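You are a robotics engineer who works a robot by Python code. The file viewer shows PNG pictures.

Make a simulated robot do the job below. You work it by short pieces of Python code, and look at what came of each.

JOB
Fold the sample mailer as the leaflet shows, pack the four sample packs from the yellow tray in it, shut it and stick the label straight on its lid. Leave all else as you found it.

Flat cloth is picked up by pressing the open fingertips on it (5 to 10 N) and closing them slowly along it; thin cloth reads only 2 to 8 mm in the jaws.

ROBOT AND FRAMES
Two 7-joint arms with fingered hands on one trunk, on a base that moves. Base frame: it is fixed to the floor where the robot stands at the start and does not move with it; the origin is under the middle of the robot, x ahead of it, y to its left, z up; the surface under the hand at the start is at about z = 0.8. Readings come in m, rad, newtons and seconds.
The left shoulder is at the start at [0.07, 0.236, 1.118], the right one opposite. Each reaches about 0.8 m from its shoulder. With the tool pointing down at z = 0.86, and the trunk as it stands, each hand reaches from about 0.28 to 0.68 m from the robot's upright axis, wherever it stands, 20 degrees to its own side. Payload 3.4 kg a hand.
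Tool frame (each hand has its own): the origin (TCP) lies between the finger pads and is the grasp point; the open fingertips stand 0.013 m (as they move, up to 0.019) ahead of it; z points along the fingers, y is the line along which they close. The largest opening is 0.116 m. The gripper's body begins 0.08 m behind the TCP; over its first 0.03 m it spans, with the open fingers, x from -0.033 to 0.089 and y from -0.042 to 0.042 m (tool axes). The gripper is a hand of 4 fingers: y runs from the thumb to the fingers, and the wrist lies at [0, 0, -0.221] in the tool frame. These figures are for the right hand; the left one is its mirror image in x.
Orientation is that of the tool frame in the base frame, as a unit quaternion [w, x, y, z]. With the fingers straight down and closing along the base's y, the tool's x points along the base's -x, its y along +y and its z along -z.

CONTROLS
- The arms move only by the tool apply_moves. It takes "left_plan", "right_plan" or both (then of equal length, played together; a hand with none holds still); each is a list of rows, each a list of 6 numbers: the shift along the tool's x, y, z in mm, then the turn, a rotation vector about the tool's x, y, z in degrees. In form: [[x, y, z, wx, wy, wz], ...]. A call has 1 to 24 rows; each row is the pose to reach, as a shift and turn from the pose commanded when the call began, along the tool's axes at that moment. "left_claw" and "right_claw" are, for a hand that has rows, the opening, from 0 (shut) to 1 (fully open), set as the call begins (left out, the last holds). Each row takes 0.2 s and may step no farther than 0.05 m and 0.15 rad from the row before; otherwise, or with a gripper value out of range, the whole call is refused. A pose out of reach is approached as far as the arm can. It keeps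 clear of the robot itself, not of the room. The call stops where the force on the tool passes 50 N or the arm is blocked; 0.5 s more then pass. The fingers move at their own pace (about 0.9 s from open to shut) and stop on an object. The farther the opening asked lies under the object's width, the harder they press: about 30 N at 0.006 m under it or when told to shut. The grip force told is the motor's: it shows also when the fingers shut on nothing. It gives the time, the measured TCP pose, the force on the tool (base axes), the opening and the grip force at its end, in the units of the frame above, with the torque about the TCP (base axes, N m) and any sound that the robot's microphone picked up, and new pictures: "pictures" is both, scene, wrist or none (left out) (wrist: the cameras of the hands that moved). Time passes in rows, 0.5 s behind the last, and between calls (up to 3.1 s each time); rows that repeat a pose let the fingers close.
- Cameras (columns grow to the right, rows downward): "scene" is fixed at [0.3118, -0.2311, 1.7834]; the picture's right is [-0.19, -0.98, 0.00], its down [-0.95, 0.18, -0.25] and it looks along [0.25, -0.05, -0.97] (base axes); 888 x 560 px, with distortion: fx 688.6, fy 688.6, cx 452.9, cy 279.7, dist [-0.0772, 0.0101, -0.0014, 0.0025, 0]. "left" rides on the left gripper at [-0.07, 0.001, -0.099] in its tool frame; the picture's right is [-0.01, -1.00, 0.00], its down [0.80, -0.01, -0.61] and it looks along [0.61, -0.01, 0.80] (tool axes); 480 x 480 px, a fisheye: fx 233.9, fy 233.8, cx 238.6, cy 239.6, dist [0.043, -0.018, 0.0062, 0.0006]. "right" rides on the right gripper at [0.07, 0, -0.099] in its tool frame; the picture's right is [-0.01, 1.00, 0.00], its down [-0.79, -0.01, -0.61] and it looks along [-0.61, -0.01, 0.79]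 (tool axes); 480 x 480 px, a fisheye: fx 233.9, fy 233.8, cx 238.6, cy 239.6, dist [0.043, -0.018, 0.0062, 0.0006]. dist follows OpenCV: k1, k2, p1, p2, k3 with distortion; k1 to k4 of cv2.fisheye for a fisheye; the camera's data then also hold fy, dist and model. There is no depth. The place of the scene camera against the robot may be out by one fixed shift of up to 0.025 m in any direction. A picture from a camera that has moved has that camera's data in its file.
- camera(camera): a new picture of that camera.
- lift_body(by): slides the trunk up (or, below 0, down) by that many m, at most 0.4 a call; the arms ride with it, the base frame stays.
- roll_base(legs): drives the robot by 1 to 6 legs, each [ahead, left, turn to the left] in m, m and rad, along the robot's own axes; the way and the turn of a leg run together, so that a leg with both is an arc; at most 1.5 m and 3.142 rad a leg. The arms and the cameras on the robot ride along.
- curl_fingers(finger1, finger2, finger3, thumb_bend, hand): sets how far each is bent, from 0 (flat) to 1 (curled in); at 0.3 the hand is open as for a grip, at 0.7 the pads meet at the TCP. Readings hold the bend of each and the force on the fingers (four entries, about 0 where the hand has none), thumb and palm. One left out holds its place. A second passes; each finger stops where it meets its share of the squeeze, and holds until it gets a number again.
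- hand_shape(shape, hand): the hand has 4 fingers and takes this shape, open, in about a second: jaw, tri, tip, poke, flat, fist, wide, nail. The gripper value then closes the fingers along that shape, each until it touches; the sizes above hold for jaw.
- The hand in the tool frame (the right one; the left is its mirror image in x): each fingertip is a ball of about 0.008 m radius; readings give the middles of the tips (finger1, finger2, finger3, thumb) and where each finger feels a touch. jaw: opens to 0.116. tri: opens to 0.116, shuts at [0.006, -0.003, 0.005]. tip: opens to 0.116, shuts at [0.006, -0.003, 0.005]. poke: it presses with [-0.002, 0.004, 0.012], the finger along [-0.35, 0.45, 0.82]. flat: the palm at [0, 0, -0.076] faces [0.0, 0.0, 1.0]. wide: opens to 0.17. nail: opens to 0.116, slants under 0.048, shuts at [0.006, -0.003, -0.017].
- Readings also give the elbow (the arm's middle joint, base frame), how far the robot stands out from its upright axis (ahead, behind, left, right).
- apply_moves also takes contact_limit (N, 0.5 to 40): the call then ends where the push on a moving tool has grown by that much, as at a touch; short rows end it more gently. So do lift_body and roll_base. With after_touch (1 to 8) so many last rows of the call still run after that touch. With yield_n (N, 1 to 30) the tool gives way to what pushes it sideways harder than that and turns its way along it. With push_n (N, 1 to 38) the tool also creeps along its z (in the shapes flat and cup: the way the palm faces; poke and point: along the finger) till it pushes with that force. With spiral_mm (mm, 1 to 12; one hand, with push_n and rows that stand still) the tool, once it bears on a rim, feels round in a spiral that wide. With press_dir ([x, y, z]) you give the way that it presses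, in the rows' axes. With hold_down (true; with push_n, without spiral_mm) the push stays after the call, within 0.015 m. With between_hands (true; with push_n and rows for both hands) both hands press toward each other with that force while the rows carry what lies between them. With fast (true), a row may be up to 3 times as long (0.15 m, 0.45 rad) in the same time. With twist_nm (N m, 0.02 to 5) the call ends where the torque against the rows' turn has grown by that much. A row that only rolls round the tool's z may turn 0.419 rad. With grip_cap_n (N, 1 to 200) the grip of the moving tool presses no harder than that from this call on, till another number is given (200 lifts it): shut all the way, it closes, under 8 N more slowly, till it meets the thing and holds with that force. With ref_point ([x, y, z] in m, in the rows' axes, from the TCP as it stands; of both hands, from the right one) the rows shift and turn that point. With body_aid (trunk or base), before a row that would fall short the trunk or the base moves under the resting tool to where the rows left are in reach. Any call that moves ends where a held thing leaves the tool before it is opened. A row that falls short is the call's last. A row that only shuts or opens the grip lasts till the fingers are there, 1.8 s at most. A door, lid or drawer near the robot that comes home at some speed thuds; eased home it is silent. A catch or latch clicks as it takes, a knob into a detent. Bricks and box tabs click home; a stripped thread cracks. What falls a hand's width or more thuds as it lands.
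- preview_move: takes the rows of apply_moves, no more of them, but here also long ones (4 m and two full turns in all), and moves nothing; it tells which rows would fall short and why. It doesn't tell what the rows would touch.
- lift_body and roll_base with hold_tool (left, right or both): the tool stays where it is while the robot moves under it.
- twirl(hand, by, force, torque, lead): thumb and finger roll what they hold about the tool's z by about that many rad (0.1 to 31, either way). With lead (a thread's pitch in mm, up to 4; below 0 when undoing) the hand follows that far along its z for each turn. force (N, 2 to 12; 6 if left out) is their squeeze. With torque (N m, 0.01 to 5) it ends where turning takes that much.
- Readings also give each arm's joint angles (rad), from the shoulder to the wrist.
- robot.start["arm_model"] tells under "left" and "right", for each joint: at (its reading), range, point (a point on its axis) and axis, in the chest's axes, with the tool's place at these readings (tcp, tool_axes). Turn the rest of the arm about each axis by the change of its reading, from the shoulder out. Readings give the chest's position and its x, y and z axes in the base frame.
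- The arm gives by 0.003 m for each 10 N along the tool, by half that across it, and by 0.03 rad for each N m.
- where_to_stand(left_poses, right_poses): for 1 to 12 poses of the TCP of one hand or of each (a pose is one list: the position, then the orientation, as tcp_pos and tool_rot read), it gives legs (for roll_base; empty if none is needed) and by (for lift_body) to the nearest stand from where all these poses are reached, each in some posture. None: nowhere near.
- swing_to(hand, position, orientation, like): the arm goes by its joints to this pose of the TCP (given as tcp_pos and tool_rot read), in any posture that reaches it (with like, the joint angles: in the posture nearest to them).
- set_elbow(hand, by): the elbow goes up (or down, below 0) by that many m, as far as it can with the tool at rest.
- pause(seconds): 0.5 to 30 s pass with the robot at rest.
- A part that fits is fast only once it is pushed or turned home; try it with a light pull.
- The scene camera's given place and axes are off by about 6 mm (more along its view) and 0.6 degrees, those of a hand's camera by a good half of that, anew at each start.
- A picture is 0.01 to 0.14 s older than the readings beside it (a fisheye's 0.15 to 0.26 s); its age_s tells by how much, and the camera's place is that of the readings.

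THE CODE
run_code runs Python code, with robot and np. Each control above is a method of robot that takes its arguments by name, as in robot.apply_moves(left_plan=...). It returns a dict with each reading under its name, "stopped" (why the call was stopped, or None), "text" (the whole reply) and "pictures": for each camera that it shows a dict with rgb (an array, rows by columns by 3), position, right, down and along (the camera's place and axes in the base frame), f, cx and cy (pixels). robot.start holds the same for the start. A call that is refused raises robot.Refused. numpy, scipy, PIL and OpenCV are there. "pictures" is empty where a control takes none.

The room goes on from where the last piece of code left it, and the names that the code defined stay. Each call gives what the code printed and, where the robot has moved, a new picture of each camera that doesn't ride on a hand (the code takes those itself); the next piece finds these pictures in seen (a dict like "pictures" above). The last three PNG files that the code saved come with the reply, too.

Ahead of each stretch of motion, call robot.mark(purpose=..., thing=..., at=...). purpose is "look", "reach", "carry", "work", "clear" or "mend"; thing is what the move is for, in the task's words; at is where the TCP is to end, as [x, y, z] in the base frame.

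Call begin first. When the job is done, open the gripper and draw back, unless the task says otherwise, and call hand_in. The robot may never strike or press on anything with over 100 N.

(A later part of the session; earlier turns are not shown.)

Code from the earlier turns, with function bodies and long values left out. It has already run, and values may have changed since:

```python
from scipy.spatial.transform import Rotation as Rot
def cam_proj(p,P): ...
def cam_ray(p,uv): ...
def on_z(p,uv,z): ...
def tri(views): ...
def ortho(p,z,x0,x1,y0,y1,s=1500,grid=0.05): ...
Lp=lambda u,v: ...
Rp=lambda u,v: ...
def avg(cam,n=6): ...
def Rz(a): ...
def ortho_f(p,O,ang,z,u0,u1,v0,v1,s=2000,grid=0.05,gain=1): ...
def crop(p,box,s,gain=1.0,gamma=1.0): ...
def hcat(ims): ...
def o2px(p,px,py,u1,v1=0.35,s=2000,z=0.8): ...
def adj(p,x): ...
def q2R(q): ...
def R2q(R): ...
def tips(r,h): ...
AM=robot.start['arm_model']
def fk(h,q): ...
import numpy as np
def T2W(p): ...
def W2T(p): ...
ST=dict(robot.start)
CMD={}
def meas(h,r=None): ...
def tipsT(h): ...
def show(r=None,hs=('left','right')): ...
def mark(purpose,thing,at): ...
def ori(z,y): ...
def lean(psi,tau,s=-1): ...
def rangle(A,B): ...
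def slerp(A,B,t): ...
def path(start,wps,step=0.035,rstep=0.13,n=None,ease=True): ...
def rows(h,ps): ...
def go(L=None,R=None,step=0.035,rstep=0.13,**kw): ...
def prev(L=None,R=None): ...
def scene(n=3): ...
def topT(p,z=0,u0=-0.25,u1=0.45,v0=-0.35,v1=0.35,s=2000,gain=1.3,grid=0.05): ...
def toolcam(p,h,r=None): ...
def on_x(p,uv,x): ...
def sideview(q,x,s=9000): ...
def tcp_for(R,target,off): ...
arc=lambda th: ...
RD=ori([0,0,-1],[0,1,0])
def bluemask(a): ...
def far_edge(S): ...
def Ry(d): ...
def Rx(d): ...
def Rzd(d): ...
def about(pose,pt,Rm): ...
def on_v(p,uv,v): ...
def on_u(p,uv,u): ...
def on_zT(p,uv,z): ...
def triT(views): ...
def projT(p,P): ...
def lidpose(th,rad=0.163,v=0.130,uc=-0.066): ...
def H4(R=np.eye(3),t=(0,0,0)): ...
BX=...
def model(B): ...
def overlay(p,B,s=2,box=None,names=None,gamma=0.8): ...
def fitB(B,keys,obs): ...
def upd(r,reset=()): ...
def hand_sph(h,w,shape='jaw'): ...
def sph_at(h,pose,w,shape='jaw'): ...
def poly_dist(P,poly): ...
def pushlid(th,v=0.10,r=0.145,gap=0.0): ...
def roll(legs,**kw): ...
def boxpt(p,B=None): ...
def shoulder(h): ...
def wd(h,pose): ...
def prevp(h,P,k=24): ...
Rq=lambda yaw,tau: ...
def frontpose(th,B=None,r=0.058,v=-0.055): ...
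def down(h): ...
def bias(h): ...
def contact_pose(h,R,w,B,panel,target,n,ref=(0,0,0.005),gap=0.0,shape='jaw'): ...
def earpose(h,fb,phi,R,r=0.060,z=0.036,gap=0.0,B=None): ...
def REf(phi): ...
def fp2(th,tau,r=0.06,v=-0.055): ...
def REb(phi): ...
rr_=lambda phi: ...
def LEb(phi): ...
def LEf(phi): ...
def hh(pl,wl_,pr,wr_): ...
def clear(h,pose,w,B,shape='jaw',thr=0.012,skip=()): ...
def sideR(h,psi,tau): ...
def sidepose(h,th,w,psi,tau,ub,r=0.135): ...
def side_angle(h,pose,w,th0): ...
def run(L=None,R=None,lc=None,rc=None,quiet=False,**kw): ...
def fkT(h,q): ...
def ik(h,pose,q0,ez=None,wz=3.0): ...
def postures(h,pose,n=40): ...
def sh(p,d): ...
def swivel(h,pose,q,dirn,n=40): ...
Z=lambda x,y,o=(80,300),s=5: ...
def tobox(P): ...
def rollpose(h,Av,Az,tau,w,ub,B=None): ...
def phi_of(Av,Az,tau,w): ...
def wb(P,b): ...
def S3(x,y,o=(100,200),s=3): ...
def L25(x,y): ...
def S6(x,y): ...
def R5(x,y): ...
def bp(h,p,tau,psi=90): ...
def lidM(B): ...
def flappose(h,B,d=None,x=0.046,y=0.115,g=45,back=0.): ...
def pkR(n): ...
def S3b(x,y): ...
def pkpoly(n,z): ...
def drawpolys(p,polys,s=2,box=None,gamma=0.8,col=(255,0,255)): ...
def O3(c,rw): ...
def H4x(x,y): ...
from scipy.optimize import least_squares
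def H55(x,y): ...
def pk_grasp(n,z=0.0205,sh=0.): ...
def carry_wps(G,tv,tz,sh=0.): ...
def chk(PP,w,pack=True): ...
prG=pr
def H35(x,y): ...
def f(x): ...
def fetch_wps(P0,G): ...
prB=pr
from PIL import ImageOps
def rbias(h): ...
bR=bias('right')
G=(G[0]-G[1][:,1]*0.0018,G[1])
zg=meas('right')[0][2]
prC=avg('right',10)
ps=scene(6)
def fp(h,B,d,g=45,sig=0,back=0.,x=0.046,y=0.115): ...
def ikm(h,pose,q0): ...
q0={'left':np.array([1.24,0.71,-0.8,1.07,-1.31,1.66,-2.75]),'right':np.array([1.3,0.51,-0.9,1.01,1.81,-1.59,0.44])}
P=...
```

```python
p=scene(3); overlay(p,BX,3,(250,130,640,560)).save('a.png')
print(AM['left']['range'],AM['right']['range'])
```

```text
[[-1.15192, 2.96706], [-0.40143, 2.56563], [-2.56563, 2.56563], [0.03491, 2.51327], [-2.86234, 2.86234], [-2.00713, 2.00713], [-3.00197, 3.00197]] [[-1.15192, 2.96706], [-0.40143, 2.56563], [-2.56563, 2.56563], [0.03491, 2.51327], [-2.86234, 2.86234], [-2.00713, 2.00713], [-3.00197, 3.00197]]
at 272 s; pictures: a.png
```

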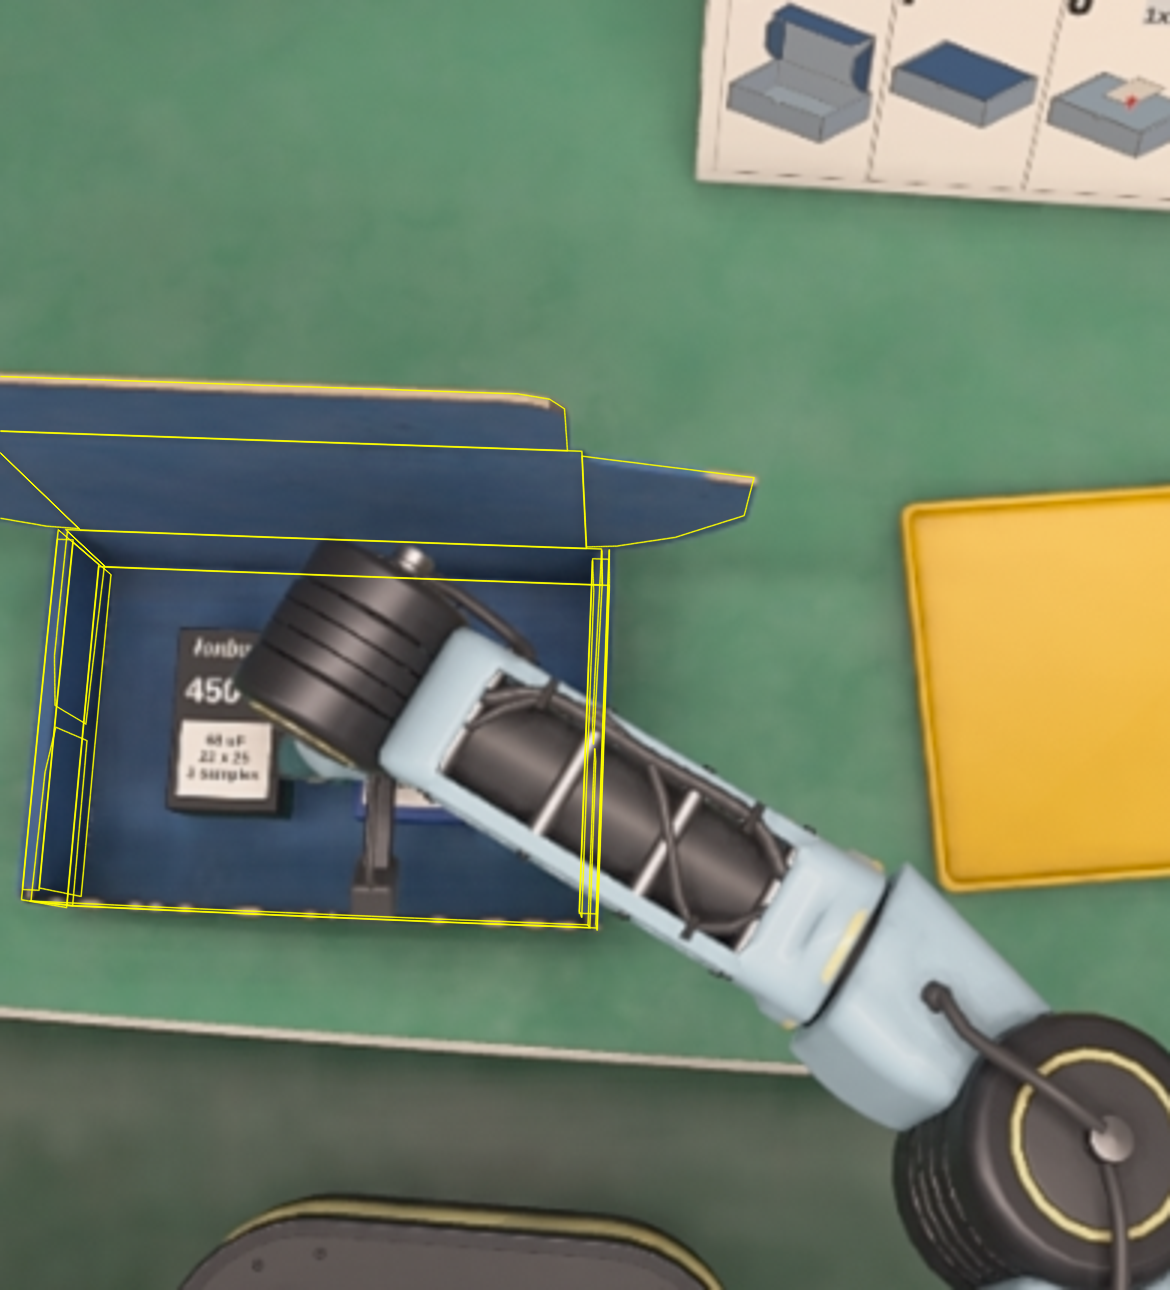

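```python
def fp(h,B,d,g=45,sig=0,back=0.,x=0.046,y=0.115,flip=False):
    P=flappose(h,B,d,x,y,g,0.)
    c=P[0]+P[1][:,2]*0.003; R=P[1]@Rx(sig)
    if flip: R=R@Rzd(180)
    return (c-R[:,2]*(0.003+back),R)
def Bl(l,**k): b=dict(BX); b['lid']=l; b.update(k); return b
for h in('left','right'):
    for sg in (0,20):
        P=fp(h,Bl(40),96,45,sg); print(h,sg,'wrist',tobox(P[0]-0.221*P[1][:,2]).round(3))
def seq(h,g,sg,flip=False,top=45):
    S=[fp(h,BX,0,g,0,0.05,flip=flip)]+[fp(h,BX,d,g,sg*d/96,flip=flip) for d in(0,24,48,72,96)]
    S+=[fp(h,Bl(l),96,g,sg,flip=flip) for l in np.linspace(0,top,5)[1:]]
    return S
import time
t0=time.time()
q0={h:np.array(ST[h+'_joint angles']) for h in('left','right')}
for h in('left','right'):
    print(h)
    for g in (25,35,45):
        for du in (0,0.05):
            S=[(p+[du,0,0],R) for p,R in seq(h,g,0)]
            if h=='right':
                S0=path(meas(h),[(meas(h)[0]+[0,0,0.09],meas(h)[1]),S[0]],0.06,0.4); 
            else: S0=path(meas(h),[S[0]],0.06,0.4)
            q=q0[h]
            for P in S0: q,e,el,m=ikm(h,P,q)
            out=[]
            for P in S: q,e,el,m=ikm(h,P,q); out.append((e,m))
            print(g,du,out,q.round(2),el.round(2))
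print(time.time()-t0)
```

```text
left 0 wrist [-0.246  0.096  0.164]
left 20 wrist [-0.238  0.173  0.157]
right 0 wrist [-0.246 -0.096  0.164]
right 20 wrist [-0.238 -0.173  0.157]
left
25 0 [(0.0, 0.29), (0.0, 0.34), (0.0, 0.59), (0.0, 0.66), (0.0, 0.59), (0.0, 0.43), (0.0, 0.39), (0.0, 0.18), (0.0, 0.05), (0.01, 0.0)] [ 2.11  0.47 -2.53  2.49 -2.86  1.57  0.94] [-0.29  0.23  0.43]
25 0.05 [(0.09, 0.0), (0.0, 0.12), (0.0, 0.46), (0.0, 0.54), (0.0, 0.49), (0.0, 0.34), (0.0, 0.42), (0.0, 0.37), (0.0, 0.21), (0.01, 0.0)] [ 2.1   0.49 -2.52  2.33 -2.86  1.42  0.87] [-0.29  0.24  0.43]
35 0 [(0.0, 0.26), (0.0, 0.3), (0.0, 0.66), (0.0, 0.63), (0.0, 0.48), (0.0, 0.34), (0.0, 0.27), (0.0, 0.1), (0.01, 0.03), (0.96, 0.0)] [ 2.03  0.27 -2.57  2.43 -2.86  1.8   1.1 ] [-0.26  0.18  0.42]
35 0.05 [(0.33, 0.0), (0.01, 0.07), (0.0, 0.53), (0.0, 0.64), (0.0, 0.54), (0.0, 0.3), (0.0, 0.36), (0.0, 0.24), (0.0, 0.04), (1.18, 0.0)] [ 2.05  0.3  -2.57  2.28 -2.86  1.62  1.04] [-0.27  0.19  0.43]
45 0 [(0.0, 0.21), (0.0, 0.26), (0.0, 0.68), (0.0, 0.53), (0.0, 0.34), (0.0, 0.28), (0.0, 0.18), (0.0, 0.07), (0.2, 0.0), (2.06, 0.0)] [ 1.92  0.15 -2.57  2.33 -2.86  2.    1.16] [-0.25  0.15  0.39]
45 0.05 [(0.72, 0.0), (0.01, 0.0), (0.0, 0.59), (0.0, 0.76), (0.0, 0.55), (0.0, 0.29), (0.0, 0.25), (0.0, 0.13), (0.38, 0.0), (2.42, 0.0)] [ 1.95  0.18 -2.57  2.19 -2.86  1.83  1.11] [-0.25  0.15  0.4 ]
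right
25 0 [(0.0, 0.32), (0.0, 0.42), (0.0, 0.59), (0.0, 0.65), (0.0, 0.57), (0.0, 0.22), (0.0, 0.17), (0.0, 0.14), (0.0, 0.21), (0.0, 0.19)] [ 0.41  0.47 -1.05  2.33 -0.48 -1.55  2.71] [-0.4  -0.45  0.1 ]
25 0.05 [(0.85, 0.17), (0.29, 0.17), (3.37, 0.0), (6.35, 0.0), (7.72, 0.0), (7.0, 0.0), (11.17, 0.0), (0.0, 0.27), (0.0, 0.29), (0.0, 0.29)] [ 0.5   0.44 -0.99  2.18 -0.38 -1.46  2.71] [-0.38 -0.45  0.11]
35 0 [(0.0, 0.36), (0.0, 0.46), (0.0, 0.72), (0.0, 0.71), (0.0, 0.59), (0.0, 0.2), (0.0, 0.16), (0.0, 0.2), (0.0, 0.2), (0.0, 0.23)] [ 0.2   0.42 -0.99  2.28 -0.8  -1.34  2.72] [-0.45 -0.44  0.07]
35 0.05 [(0.71, 0.17), (0.17, 0.18), (0.0, 0.72), (0.0, 0.85), (0.0, 0.7), (0.0, 0.28), (0.0, 0.28), (0.0, 0.29), (0.0, 0.29), (0.0, 0.29)] [ 0.3   0.38 -0.93  2.14 -0.7  -1.26  2.72] [-0.42 -0.43  0.08]
45 0 [(0.0, 0.4), (0.0, 0.51), (0.0, 0.88), (0.0, 0.59), (0.0, 0.45), (0.0, 0.2), (0.0, 0.2), (0.0, 0.24), (0.0, 0.23), (0.0, 0.25)] [-0.12  0.24 -0.8   2.19 -1.19 -0.96  2.75] [-0.53 -0.4   0.05]
45 0.05 [(0.71, 0.17), (0.17, 0.18), (0.0, 0.84), (0.0, 0.83), (0.0, 0.63), (0.0, 0.28), (0.0, 0.29), (0.0, 0.29), (0.0, 0.29), (0.0, 0.27)] [ 0.02  0.2  -0.75  2.06 -1.08 -0.92  2.73] [-0.49 -0.39  0.05]
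30.3217031955719
at 272 s; pictures: none, as the robot has not moved
```

```python
def pv(h,P):
    t=robot.preview_move(**{h+'_plan':rows(h,P)})['text']
    return t
for g in (20,25,30,35):
    for sg in (0,10,20):
        S=seq('left',g,sg,top=48)
        print('L',g,sg,pv('left',S)[:330].replace('\n',' | '))
m=meas('right')
for g in (25,35,45):
    for sg in (0,15):
        S=[(m[0]+[0,0,0.09],m[1])]+seq('right',g,sg,top=56)
        print('R',g,sg,pv('right',S)[:330].replace('\n',' | '))
```

```text
L 20 0 every row is in reach | left fingertips at the last pose, as now bent (base frame): [[0.466, 0.014, 0.939], [0.451, 0.015, 0.904], [0.441, -0.044, 0.907], [0.456, -0.045, 0.942]]
L 20 10 left hand would fall short: row 9, 10 (row 9: joint 4 at its end (1 is at the shoulder); short by 0.003 m and 0.017 rad; the last pose is in reach with the trunk moved by 0.05 m; with body_aid the robot looks for a place from which the rows are in reach) | left fingertips at the last pose, as now bent (base frame): [[0.47, 0.013, 
L 20 20 left hand would fall short: row 9, 10 (row 9: joint 4 at its end (1 is at the shoulder); short by 0.006 m and 0.035 rad; the last pose is in reach with the trunk moved by 0.05 m; with body_aid the robot looks for a place from which the rows are in reach) | left fingertips at the last pose, as now bent (base frame): [[0.474, 0.01, 
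L 25 0 every row is in reach | left fingertips at the last pose, as now bent (base frame): [[0.464, 0.014, 0.94], [0.452, 0.014, 0.904], [0.443, -0.045, 0.907], [0.455, -0.045, 0.943]]
L 25 10 left hand would fall short: row 9, 10 (row 9: joint 4 at its end (1 is at the shoulder); short by 0.01 m and 0.07 rad; the last pose is in reach with the trunk moved by 0.05 m; with body_aid the robot looks for a place from which the rows are in reach) | left fingertips at the last pose, as now bent (base frame): [[0.469, 0.013, 0
L 25 20 left hand would fall short: row 9, 10 (row 9: joint 4 at its end (1 is at the shoulder); short by 0.012 m and 0.087 rad; the last pose is in reach with the trunk moved by 0.05 m; with body_aid the robot looks for a place from which the rows are in reach) | left fingertips at the last pose, as now bent (base frame): [[0.473, 0.01, 
L 30 0 left hand would fall short: row 10 (row 10: joint 3, 5 at its end (1 is at the shoulder); short by 0.007 m and 0.052 rad; another posture of the arm reaches the last pose; with body_aid the robot looks for a place from which the rows are in reach) | left fingertips at the last pose, as now bent (base frame): [[0.462, 0.015, 0.941]
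L 30 10 left hand would fall short: row 9, 10 (row 9: joint 4, 5 at its end (1 is at the shoulder); short by 0.014 m and 0.105 rad; another posture of the arm reaches the last pose; with body_aid the robot looks for a place from which the rows are in reach) | left fingertips at the last pose, as now bent (base frame): [[0.467, 0.013, 0.94
L 30 20 left hand would fall short: row 9, 10 (row 9: joint 4 at its end (1 is at the shoulder); short by 0.018 m and 0.157 rad; another posture of the arm reaches the last pose; with body_aid the robot looks for a place from which the rows are in reach) | left fingertips at the last pose, as now bent (base frame): [[0.472, 0.011, 0.939],
L 35 0 left hand would fall short: row 10 (row 10: joint 3, 5 at its end (1 is at the shoulder); short by 0.014 m and 0.105 rad; another posture of the arm reaches the last pose; with body_aid the robot looks for a place from which the rows are in reach) | left fingertips at the last pose, as now bent (base frame): [[0.461, 0.015, 0.941]
L 35 10 left hand would fall short: row 9, 10 (row 9: joint 4, 5 at its end (1 is at the shoulder); short by 0.023 m and 0.192 rad; another posture of the arm reaches the last pose; with body_aid the robot looks for a place from which the rows are in reach) | left fingertips at the last pose, as now bent (base frame): [[0.466, 0.013, 0.94
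L 35 20 left hand would fall short: row 9, 10 (row 9: joint 4, 5 at its end (1 is at the shoulder); short by 0.024 m and 0.192 rad; another posture of the arm reaches the last pose; with body_aid the robot looks for a place from which the rows are in reach) | left fingertips at the last pose, as now bent (base frame): [[0.47, 0.011, 0.94]
R 25 0 right hand would fall short: row 7, 8 (row 7: joint 7 at its end (1 is at the shoulder); short by 0.002 m and 0.401 rad; another posture of the arm reaches the last pose; with body_aid the robot looks for a place from which the rows are in reach) | right fingertips at the last pose, as now bent (base frame): [[0.388, -0.263, 0.929
R 25 15 right hand would fall short: row 7, 8 (row 7: joint 7 at its end (1 is at the shoulder); short by 0.002 m and 0.419 rad; another posture of the arm reaches the last pose; with body_aid the robot looks for a place from which the rows are in reach) | right fingertips at the last pose, as now bent (base frame): [[0.396, -0.264, 0.927
R 35 0 right hand would fall short: row 7, 8 (row 7: joint 7 at its end (1 is at the shoulder); short by 0.003 m and 0.192 rad; another posture of the arm reaches the last pose; with body_aid the robot looks for a place from which the rows are in reach) | right fingertips at the last pose, as now bent (base frame): [[0.385, -0.263, 0.929
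R 35 15 right hand would fall short: row 7, 8 (row 7: joint 7 at its end (1 is at the shoulder); short by 0.001 m and 0.209 rad; another posture of the arm reaches the last pose; with body_aid the robot looks for a place from which the rows are in reach) | right fingertips at the last pose, as now bent (base frame): [[0.393, -0.264, 0.929
R 45 0 right hand would fall short: row 11 (row 11: joint 3, 6 at its end (1 is at the shoulder); short by 0.017 m and 0.175 rad; another posture of the arm reaches the last pose; with body_aid the robot looks for a place from which the rows are in reach) | right fingertips at the last pose, as now bent (base frame): [[0.382, -0.262, 0.9
R 45 15 right hand would fall short: row 11 (row 11: joint 7 at its end (1 is at the shoulder); short by 0.006 m and 0.052 rad; another posture of the arm reaches the last pose; with body_aid the robot looks for a place from which the rows are in reach) | right fingertips at the last pose, as now bent (base frame): [[0.39, -0.263, 0.931],
at 272 s; pictures: scene
```

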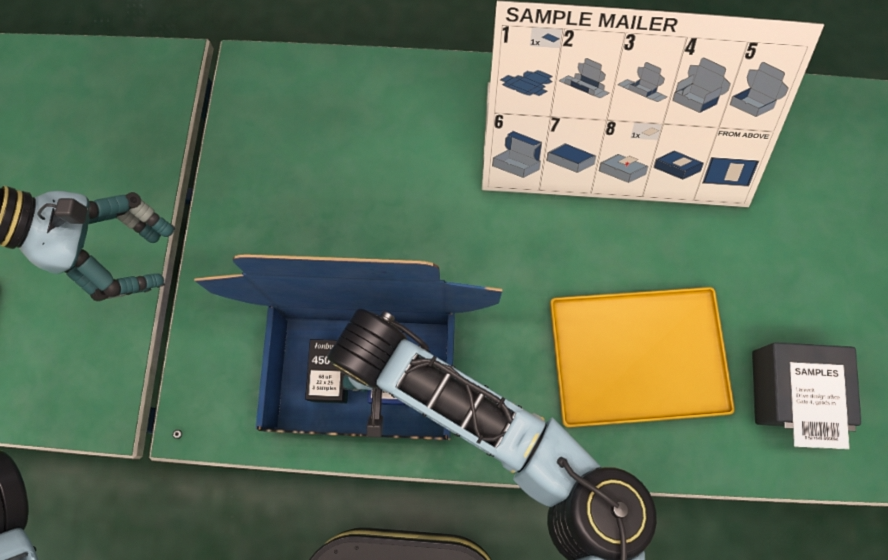

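```python
show(None)
m=meas('right')
for g in (38,40,42,45):
    for top in (46,50):
        S=[(m[0]+[0,0,0.09],m[1])]+seq('right',g,0,top=top)
        print('R',g,top,pv('right',S)[:200].replace('\n',' | '))
GL,GR=25,43
XL,XR=0.042,0.045
def fL(B,d,back=0.): return fp('left',B,d,GL,0,back,x=XL)
def fR(B,d,back=0.): return fp('right',B,d,GR,0,back,x=XR)
pre=fR(BX,0,0.06)
via=(boxpt((-0.005,-0.17,0.20)),slerp(m[1],pre[1],0.6))
PP=path(m,[(m[0]+[0,0,0.075],m[1]),via,(boxpt((0.04,-0.215,0.24)),slerp(m[1],pre[1],0.9)),pre],0.035,0.13)
print(len(PP)); 
for P in PP: print(tobox(P[0]).round(3),clear('right',P,0.058,BX,thr=0.02))
for d in (0,30,60,98):
    B=Bl(0,dL=d,dR=d); print(d,clear('left',fL(B,d),0.002,B,thr=0.02,skip=('dL',)),clear('right',fR(B,d),0.002,B,thr=0.02,skip=('dR',)),hh(fL(B,d),0,fR(B,d),0))
for l in (20,35,42,47):
    B=Bl(l,dL=98,dR=98); print(l,clear('left',fL(B,98),0.002,B,thr=0.02,skip=('dL',)),clear('right',fR(B,98),0.002,B,thr=0.02,skip=('dR',)),hh(fL(B,98),0,fR(B,98),0))
```

```text
left p [0.0033 0.1483 0.2675] z [-0.01 -0.69 -0.73] y [ 1.    0.   -0.02] F [0.1 0.9 0.8] w 0.0431 g 0.1 ff [0.0, 0.0, 0.1, 0.0, 0.0, 0.1] err [-1.7 -6.3  2.5]
   q [1.487, 0.651, -0.82, 0.77, -1.347, 1.892, -2.855] elb [-0.282  0.265  0.322]
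right p [-0.084  -0.1114  0.0412] z [ 0.01 -0.01 -1.  ] y [-0.03  1.   -0.01] F [-0.2 -0.3 13.7] w 0.0463 g 12.0 ff [10.7, 12.1, 11.8, 0.1, 11.5, 0.1] err [-3.   4.6  6.6]
   q [1.304, 0.157, -1.389, 1.293, 1.267, -1.637, -0.508] elb [-0.25  -0.369  0.254]
R 38 46 right hand would fall short: row 7 (row 7: joint 7 at its end (1 is at the shoulder); short by 0.001 m and 0.122 rad; another posture of the arm reaches the last pose; with body_aid the robot looks fo
R 38 50 right hand would fall short: row 7 (row 7: joint 7 at its end (1 is at the shoulder); short by 0.001 m and 0.122 rad; another posture of the arm reaches the last pose; with body_aid the robot looks fo
R 40 46 right hand would fall short: row 7 (row 7: joint 7 at its end (1 is at the shoulder); short by 0.001 m and 0.052 rad; another posture of the arm reaches the last pose; with body_aid the robot looks fo
R 40 50 right hand would fall short: row 7 (row 7: joint 7 at its end (1 is at the shoulder); short by 0.001 m and 0.052 rad; another posture of the arm reaches the last pose; with body_aid the robot looks fo
R 42 46 every row is in reach | right fingertips at the last pose, as now bent (base frame): [[0.392, -0.264, 0.95], [0.391, -0.26, 0.912], [0.41, -0.202, 0.916], [0.411, -0.205, 0.954]]
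R 42 50 every row is in reach | right fingertips at the last pose, as now bent (base frame): [[0.388, -0.263, 0.942], [0.39, -0.26, 0.904], [0.408, -0.202, 0.908], [0.406, -0.204, 0.946]]
R 45 46 every row is in reach | right fingertips at the last pose, as now bent (base frame): [[0.391, -0.263, 0.95], [0.392, -0.26, 0.912], [0.411, -0.202, 0.916], [0.41, -0.204, 0.954]]
R 45 50 right hand would fall short: row 11 (row 11: joint 3, 6 at its end (1 is at the shoulder); short by 0.004 m and 0.035 rad; another posture of the arm reaches the last pose; with body_aid the robot loo
17
[ 0.001 -0.039  0.061] {}
[ 0.001 -0.039  0.095] {}
[ 0.    -0.045  0.12 ] {}
[-0.    -0.061  0.13 ] {}
[-0.001 -0.077  0.14 ] {}
[-0.002 -0.093  0.151] {}
[-0.002 -0.109  0.161] {}
[-0.003 -0.125  0.171] {}
[-0.004 -0.141  0.181] {}
[-0.004 -0.156  0.191] {}
[-0.003 -0.172  0.201] {}
[ 0.007 -0.182  0.211] {'dR': (18, 23)}
[ 0.018 -0.193  0.221] {'dR': (16, 21)}
[ 0.029 -0.204  0.231] {'dR': (18, 20)}
[ 0.041 -0.215  0.24 ] {}
[ 0.074 -0.208  0.241] {}
[ 0.087 -0.205  0.241] {}
0 {'lid': (16, 30), 'tuck': (9, 40)} {} 0.273
30 {'lid': (16, 20), 'tuck': (9, 40)} {} 0.257
60 {'lid': (16, 30), 'tuck': (6, 40)} {} 0.197
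98 {'lid': (13, 30), 'tuck': (1, 40)} {'lid': (19, 10)} 0.098
20 {'lid': (13, 30), 'tuck': (1, 40)} {'lid': (19, 10)} 0.098
35 {'lid': (13, 30), 'tuck': (1, 40)} {'lid': (19, 10)} 0.098
42 {'lid': (13, 30), 'tuck': (1, 40)} {'lid': (19, 10)} 0.098
47 {'lid': (13, 30), 'tuck': (1, 40)} {'front': (17, 25), 'lid': (19, 10), 'efR': (19, 25), 'sR': (15, 25), 's1R': (15, 25), 's2R': (18, 22)} 0.098
at 272 s; pictures: scene
```

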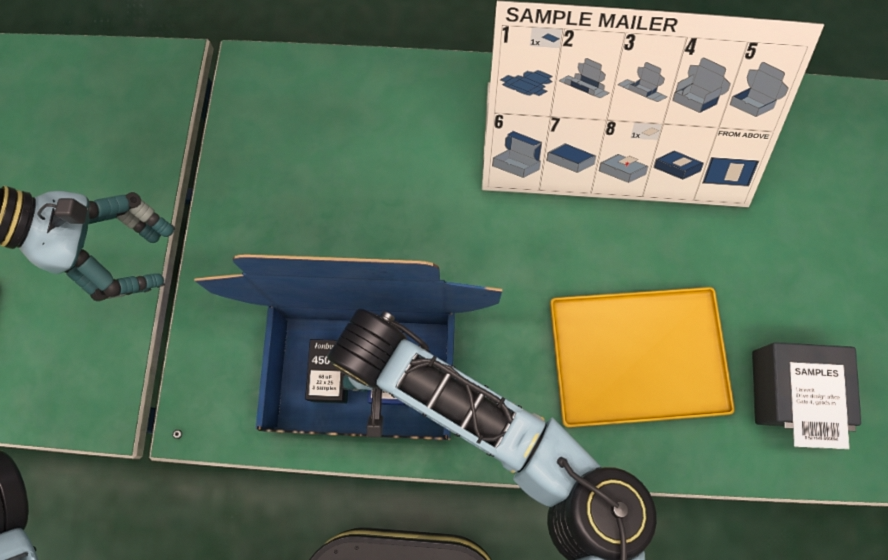

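```python
for g in (28,30,32):
    GL=g; XL=0.044
    B=Bl(0,dL=98,dR=98)
    S=[fL(BX,0,0.05)]+[fL(BX,d) for d in(0,24,48,72,98)]+[fL(Bl(l),98) for l in (10,20,30,36,40,43,46)]
    print(g,clear('left',fL(B,98),0.002,B,thr=0.02,skip=('dL',)),pv('left',S)[:170])
for g,x,y in((43,0.045,0.115),(45,0.046,0.118),(45,0.046,0.122),(48,0.047,0.12)):
    o=[]
    for t in (20,30,40,50,60,70,75,80,85):
        B=Bl(45,dL=98,dR=98,tuck=t); P=fp('right',B,98,g,0,0,x=x,y=y)
        o.append((t,clear('right',P,0.002,B,thr=0.03,skip=('dR',)).get('tuck')))
    print(g,x,y,o)
```

```text
28 {'lid': (16, 30), 'tuck': (9, 40)} every row is in reach
left fingertips at the last pose, as now bent (base frame): [[0.466, 0.013, 0.945], [0.455, 0.012, 0.909], [0.447, -0.047, 0.913], [0.458, -0.046, 0
30 {'lid': (16, 30), 'tuck': (13, 40)} every row is in reach
left fingertips at the last pose, as now bent (base frame): [[0.465, 0.013, 0.945], [0.455, 0.012, 0.909], [0.447, -0.048, 0.913], [0.457, -0.046, 0
32 {'lid': (16, 30), 'tuck': (17, 40)} every row is in reach
left fingertips at the last pose, as now bent (base frame): [[0.464, 0.013, 0.946], [0.456, 0.012, 0.909], [0.448, -0.048, 0.913], [0.457, -0.046, 0
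43 0.045 0.115 [(20, (19, 40)), (30, (11, 40)), (40, (9, 40)), (50, (13, 40)), (60, (10, 16)), (70, (-2, 16)), (75, (-7, 16)), (80, (-8, 16)), (85, (-11, 15))]
45 0.046 0.118 [(20, (24, 40)), (30, (16, 40)), (40, (13, 40)), (50, (16, 40)), (60, (11, 16)), (70, (0, 16)), (75, (-4, 16)), (80, (-7, 15)), (85, (-13, 15))]
45 0.046 0.122 [(20, (25, 40)), (30, (18, 40)), (40, (16, 40)), (50, (20, 40)), (60, (8, 16)), (70, (-2, 16)), (75, (-6, 15)), (80, (-11, 15)), (85, (-9, 15))]
48 0.047 0.12 [(20, None), (30, (22, 40)), (40, (18, 40)), (50, (20, 40)), (60, (14, 16)), (70, (3, 16)), (75, (-1, 15)), (80, (-7, 15)), (85, (-13, 15))]
at 272 s; pictures: scene
```

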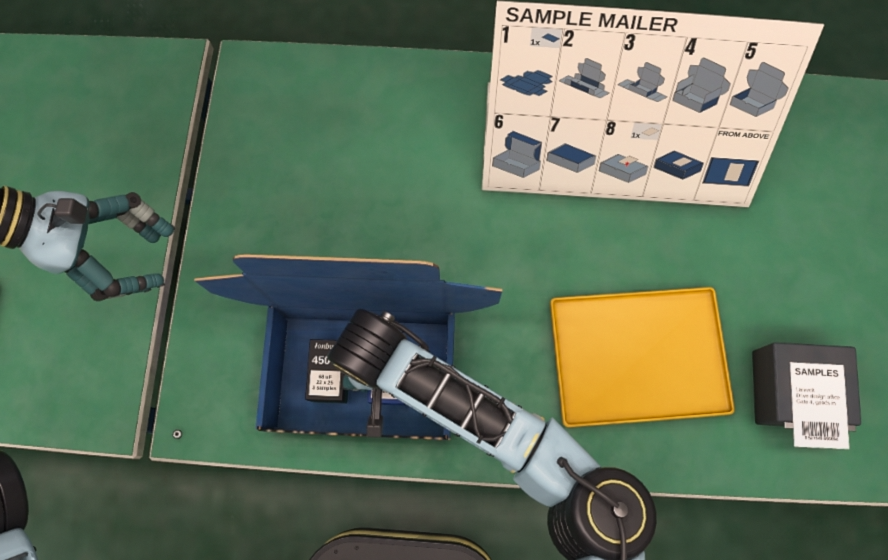

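```python
GL,GR=30,45
XL,XR=0.044,0.046
def fL(B,d,back=0.): return fp('left',B,d,GL,0,back,x=XL,y=0.115)
def fR(B,d,back=0.): return fp('right',B,d,GR,0,back,x=XR,y=0.113)
m=meas('right'); CMD['right']=(m[0]-[0,0,0.004],m[1])
mark('clear','blue sample pack',m[0]+[0,0,0.075])
r=run(R=[(m[0],m[1])]*3+[(m[0]+[0,0,0.012],m[1]),(m[0]+[0,0,0.04],m[1]),(m[0]+[0,0,0.072],m[1])],rc=0.5)
print(r['stopped'])
if not r['stopped'] and ST['right_gripper_width']>0.054:
    CMD['right']=meas('right'); m=meas('right')
    pre=fR(BX,0,0.062)
    via=(boxpt((-0.005,-0.17,0.20)),slerp(m[1],pre[1],0.6))
    bl=bias('left'); preL=fL(BX,0,0.062)
    print([clear('left',P,0.05,BX,thr=0.015) for P in path(meas('left'),[preL])])
    mark('reach','dust flaps',pre[0])
    r=go(L=[wb(preL,bl)],R=[via,(boxpt((0.04,-0.218,0.24)),slerp(m[1],pre[1],0.9)),pre],step=0.04,rstep=0.14,lc=0.43,rc=0.43,grip_cap_n=30)
    print('L',((meas('left')[0]-preL[0])*1000).round(1),np.degrees(rangle(meas('left')[1],preL[1])),'R',((meas('right')[0]-pre[0])*1000).round(1),np.degrees(rangle(meas('right')[1],pre[1])))
    pl=avg('left',3); pl=avg('left',3); pr=avg('right',3); ps=scene(3)
    hcat([overlay(pl,BX,2),overlay(pr,BX,2)]).save('a.png'); overlay(ps,BX,3,(130,180,600,480)).save('b.png')
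```

```text
{'stopped': None, 'time': 274.1, "right joints allow a turn about the tool's z of": [3.491, -2.443]}
right p [-0.083  -0.1184  0.1135] z [ 0.   -0.02 -1.  ] y [-0.03  1.   -0.02] F [-0.1  0.5  0.8] w 0.0568 g 0.0 ff [0.1, 0.0, 0.0, 0.0, 0.0, 0.0] err [ 1.  -7.   0.3]
   q [1.41, 0.173, -1.316, 1.333, 1.351, -1.763, -0.489] elb [-0.241 -0.373  0.289]
None
[{}, {}]
{'stopped': None, 'time': 278.4, "left joints allow a turn about the tool's z of": [0.175, -5.585], "right joints allow a turn about the tool's z of": [2.618, -3.316]}
left p [-0.0027  0.1252  0.2515] z [ 0.   -0.48 -0.88] y [ 1.    0.03 -0.01] F [-0.3  0.4  0.9] w 0.0488 g 0.0 ff [0.0, 0.0, 0.0, 0.0, 0.0, 0.0] err [ 1.  -6.1  2.6]
   q [1.496, 0.667, -0.913, 1.018, -1.47, 1.871, -2.676] elb [-0.284  0.271  0.317]
right p [ 0.0095 -0.2786  0.2385] z [-0.03  0.7  -0.71] y [ 1.    0.03 -0.02] F [-0.4  0.3 -0.7] w 0.0501 g 0.0 ff [0.0, 0.0, 0.0, 0.1, 0.0, 0.0] err [ 2.   0.2 -0.4]
   q [1.407, 0.546, -0.873, 0.939, 1.834, -1.717, 0.422] elb [-0.27  -0.474  0.295]
L [1.7 0.7 0.2] 1.3823499499357101 R [ 2.   0.2 -0.4] 0.5167253977975054
at 278 s; pictures: scene, a.png, b.png
```

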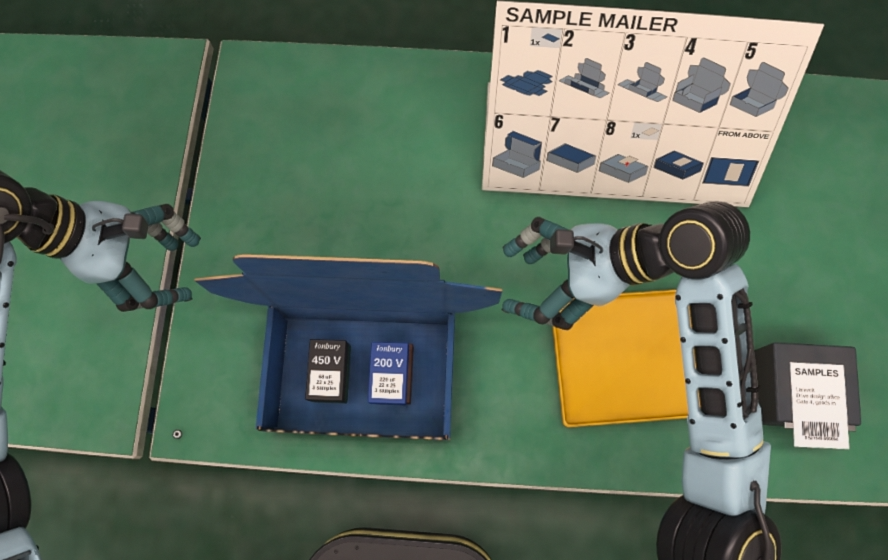

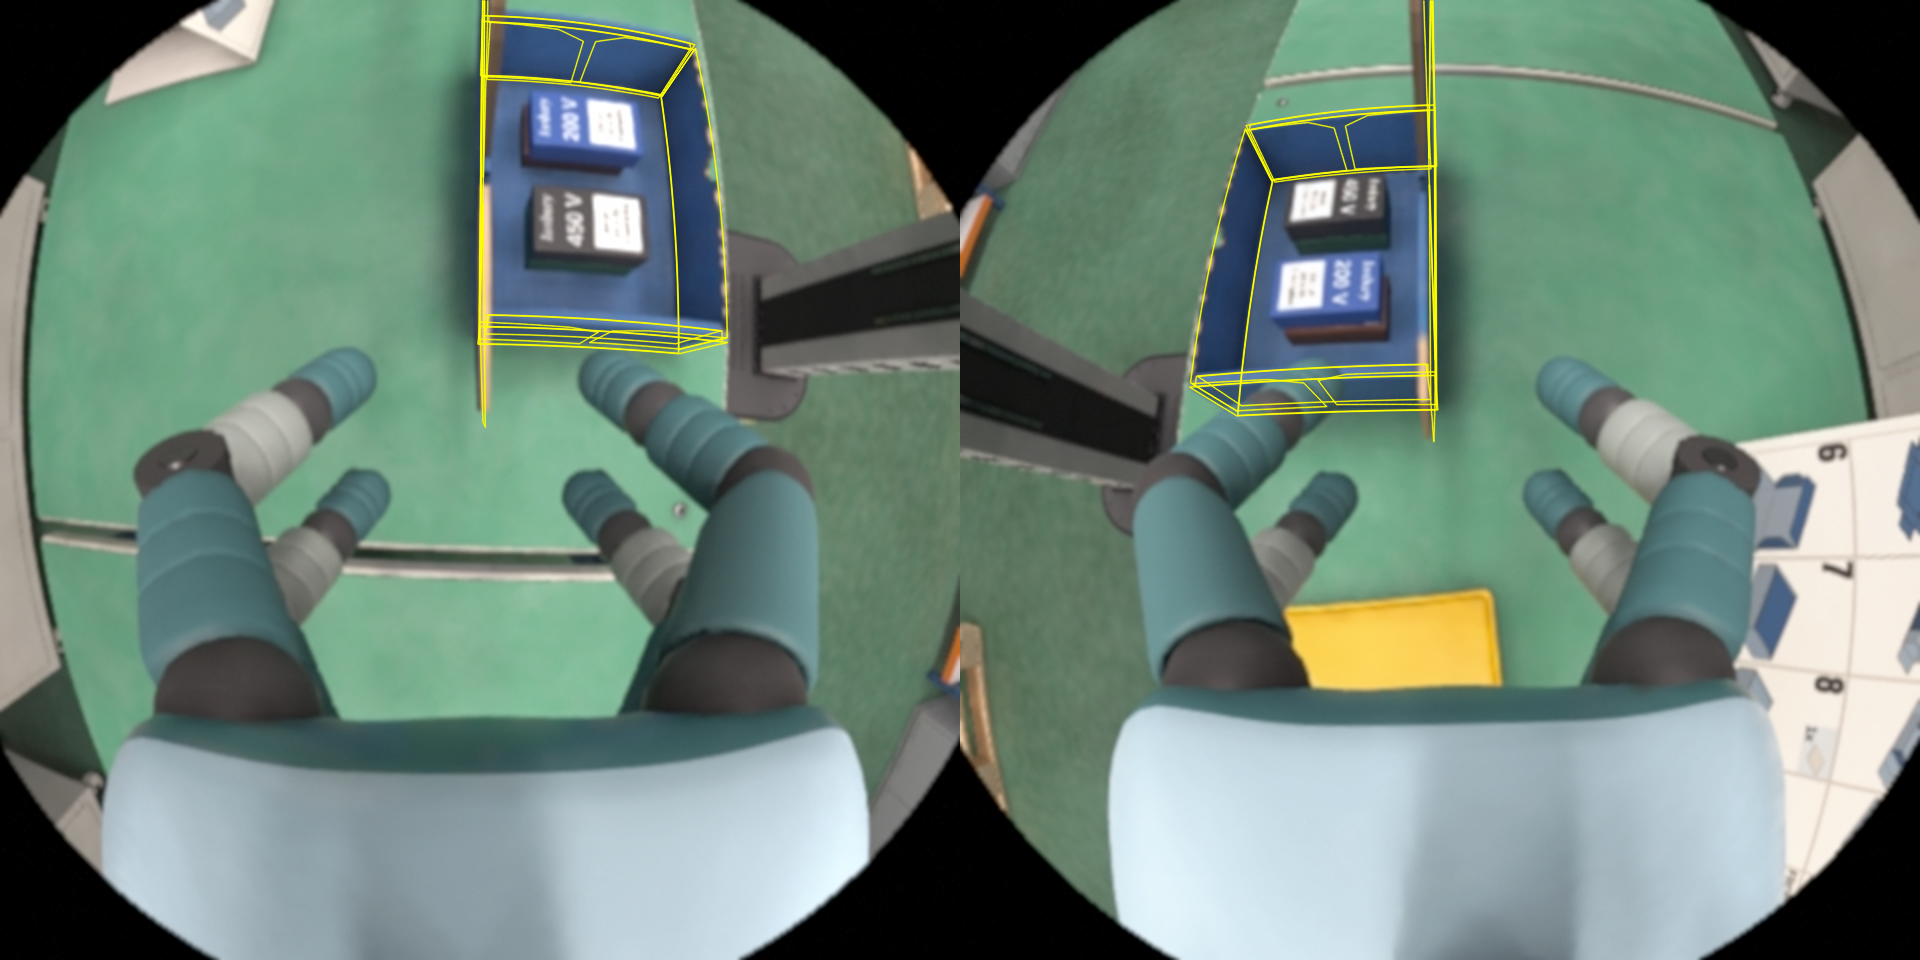

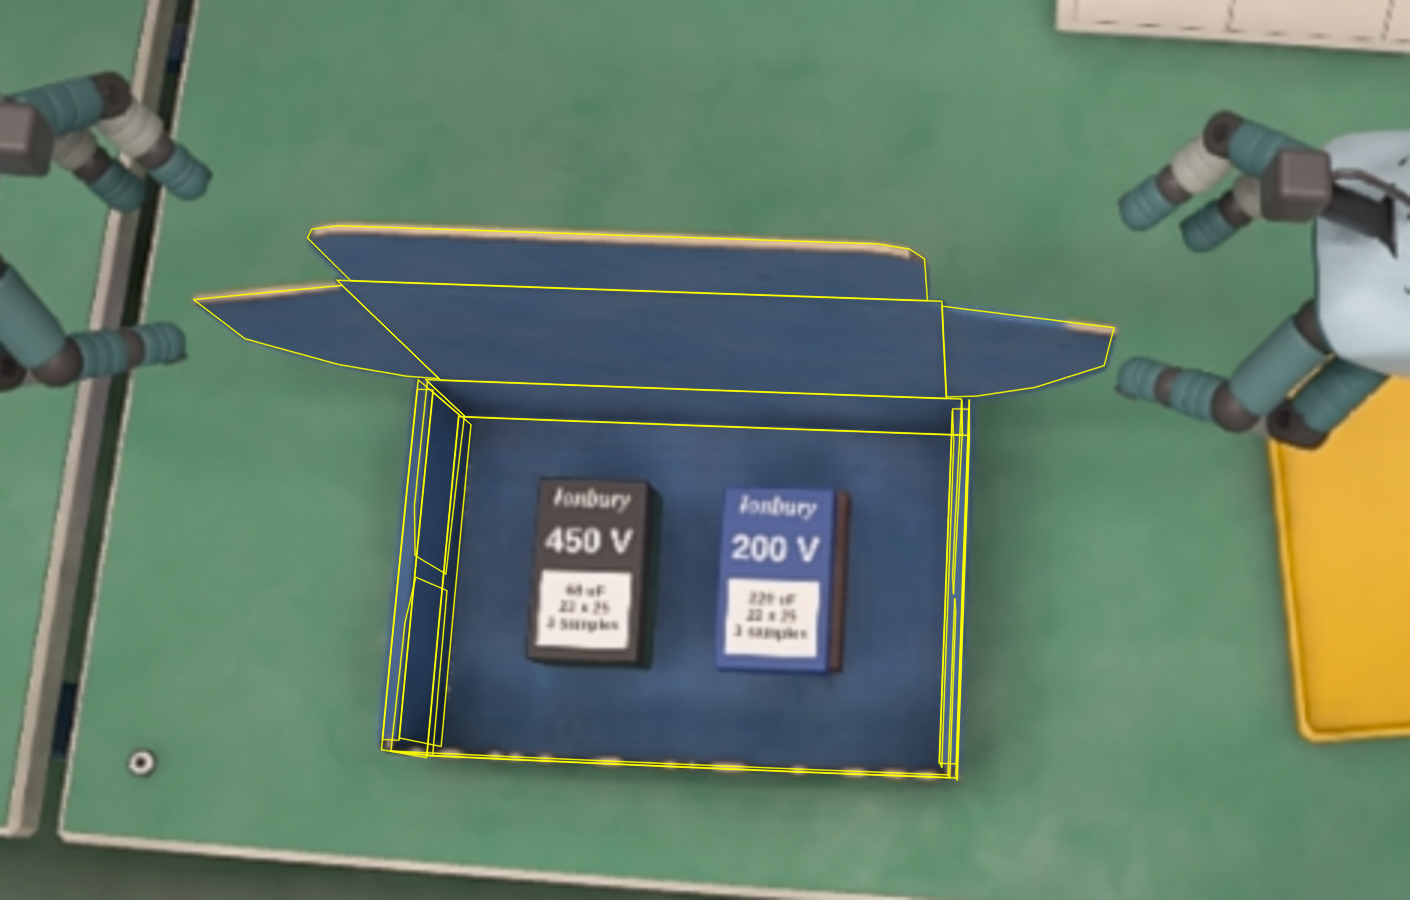

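```python
for h in CMD: CMD[h]=meas(h)
SL=[fL(BX,d) for d in(0,16,32,48,64,80,90,98)]+[fL(Bl(l),98) for l in (10,20,30,36,40,43,46)]
SR=[fR(BX,d) for d in(0,16,32,48,64,80,90,98)]+[fR(Bl(l),98) for l in (10,20,30,36,40,43,46)]
t=robot.preview_move(left_plan=rows('left',SL),right_plan=rows('right',SR))['text']; print(t[:300])
if t.startswith('every row'):
    mark('reach','dust flaps',fR(BX,0)[0])
    PL=path(CMD['left'],[fL(BX,0)],0.025); PR=path(CMD['right'],[fR(BX,0)],0.025,n=len(PL))
    r=run(L=PL,R=PR,lc=0.22,rc=0.22)
    print(np.round(tobox(tipsT('left')),3),np.round(tobox(tipsT('right')),3))
    if not r['stopped'] and np.linalg.norm(ST['left_contact_force'])<3 and np.linalg.norm(ST['right_contact_force'])<3:
        for h in CMD: CMD[h]=meas(h)
        r=run(L=[fL(BX,0)]*3,R=[fR(BX,0)]*3,lc=0,rc=0,grip_cap_n=30)
    pl=avg('left',3); pl=avg('left',3); pr=avg('right',3); ps=scene(3)
    hcat([overlay(pl,BX,2),overlay(pr,BX,2)]).save('a.png'); overlay(ps,BX,3,(130,180,600,480)).save('b.png')
```

```text
every row is in reach
left fingertips at the last pose, as now bent (base frame): [[0.465, 0.02, 0.944], [0.455, 0.018, 0.907], [0.447, -0.048, 0.914], [0.457, -0.045, 0.95]]
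right fingertips at the last pose, as now bent (base frame): [[0.394, -0.262, 0.944], [0.395, -0.259, 0.906], [0.416, -0.196,
{'stopped': None, 'time': 279.7, "left joints allow a turn about the tool's z of": [0.349, -5.585], "right joints allow a turn about the tool's z of": [2.618, -3.316]}
left p [-0.0059  0.0931  0.197 ] z [ 0.01 -0.49 -0.87] y [ 1.    0.03 -0.01] F [ 0.6 -0.2 -0.8] w 0.0259 g 0.0 ff [0.1, 0.0, 0.0, 0.1, 0.0, 0.0] err [-1.5 -0.4 -0.6]
   q [1.354, 0.688, -0.918, 1.162, -1.464, 1.74, -2.621] elb [-0.286  0.277  0.288]
right p [ 0.0048 -0.2356  0.1957] z [-0.04  0.71 -0.71] y [ 1.    0.03 -0.02] F [-0.3 -0.6  0.2] w 0.0242 g 0.1 ff [0.1, 0.0, 0.1, 0.0, 0.0, 0.1] err [-0.7 -0.6  0.6]
   q [1.316, 0.534, -0.925, 1.056, 1.841, -1.578, 0.468] elb [-0.271 -0.473  0.272]
[[0.106 0.143 0.202]
 [0.105 0.177 0.183]
 [0.064 0.177 0.184]
 [0.064 0.144 0.202]] [[ 0.103 -0.15   0.205]
 [ 0.105 -0.177  0.179]
 [ 0.066 -0.176  0.179]
 [ 0.066 -0.151  0.206]]
{'stopped': None, 'time': 281.0, "left joints allow a turn about the tool's z of": [0.349, -5.585], "right joints allow a turn about the tool's z of": [2.618, -3.491]}
left p [-0.005   0.0956  0.1978] z [ 0.   -0.51 -0.86] y [ 1.    0.03 -0.01] F [0.3 0.1 0.7] w 0.0002 g 0.2 ff [1.3, 1.2, 0.3, 0.1, 2.6, 0.0] err [-0.7  2.1  0.2]
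   q [1.354, 0.688, -0.913, 1.148, -1.457, 1.74, -2.634] elb [-0.286  0.277  0.288]
right p [ 0.0073 -0.2347  0.1959] z [-0.02  0.71 -0.7 ] y [ 1.    0.02 -0.01] F [ 1.1 -0.3 -0.2] w 0.0 g 20.5 ff [2.0, 1.5, 1.6, 0.1, 1.4, 0.0] err [1.8 0.3 0.8]
   q [1.307, 0.541, -0.918, 1.066, 1.841, -1.564, 0.469] elb [-0.274 -0.474  0.271]
at 281 s; pictures: scene, a.png, b.png
```

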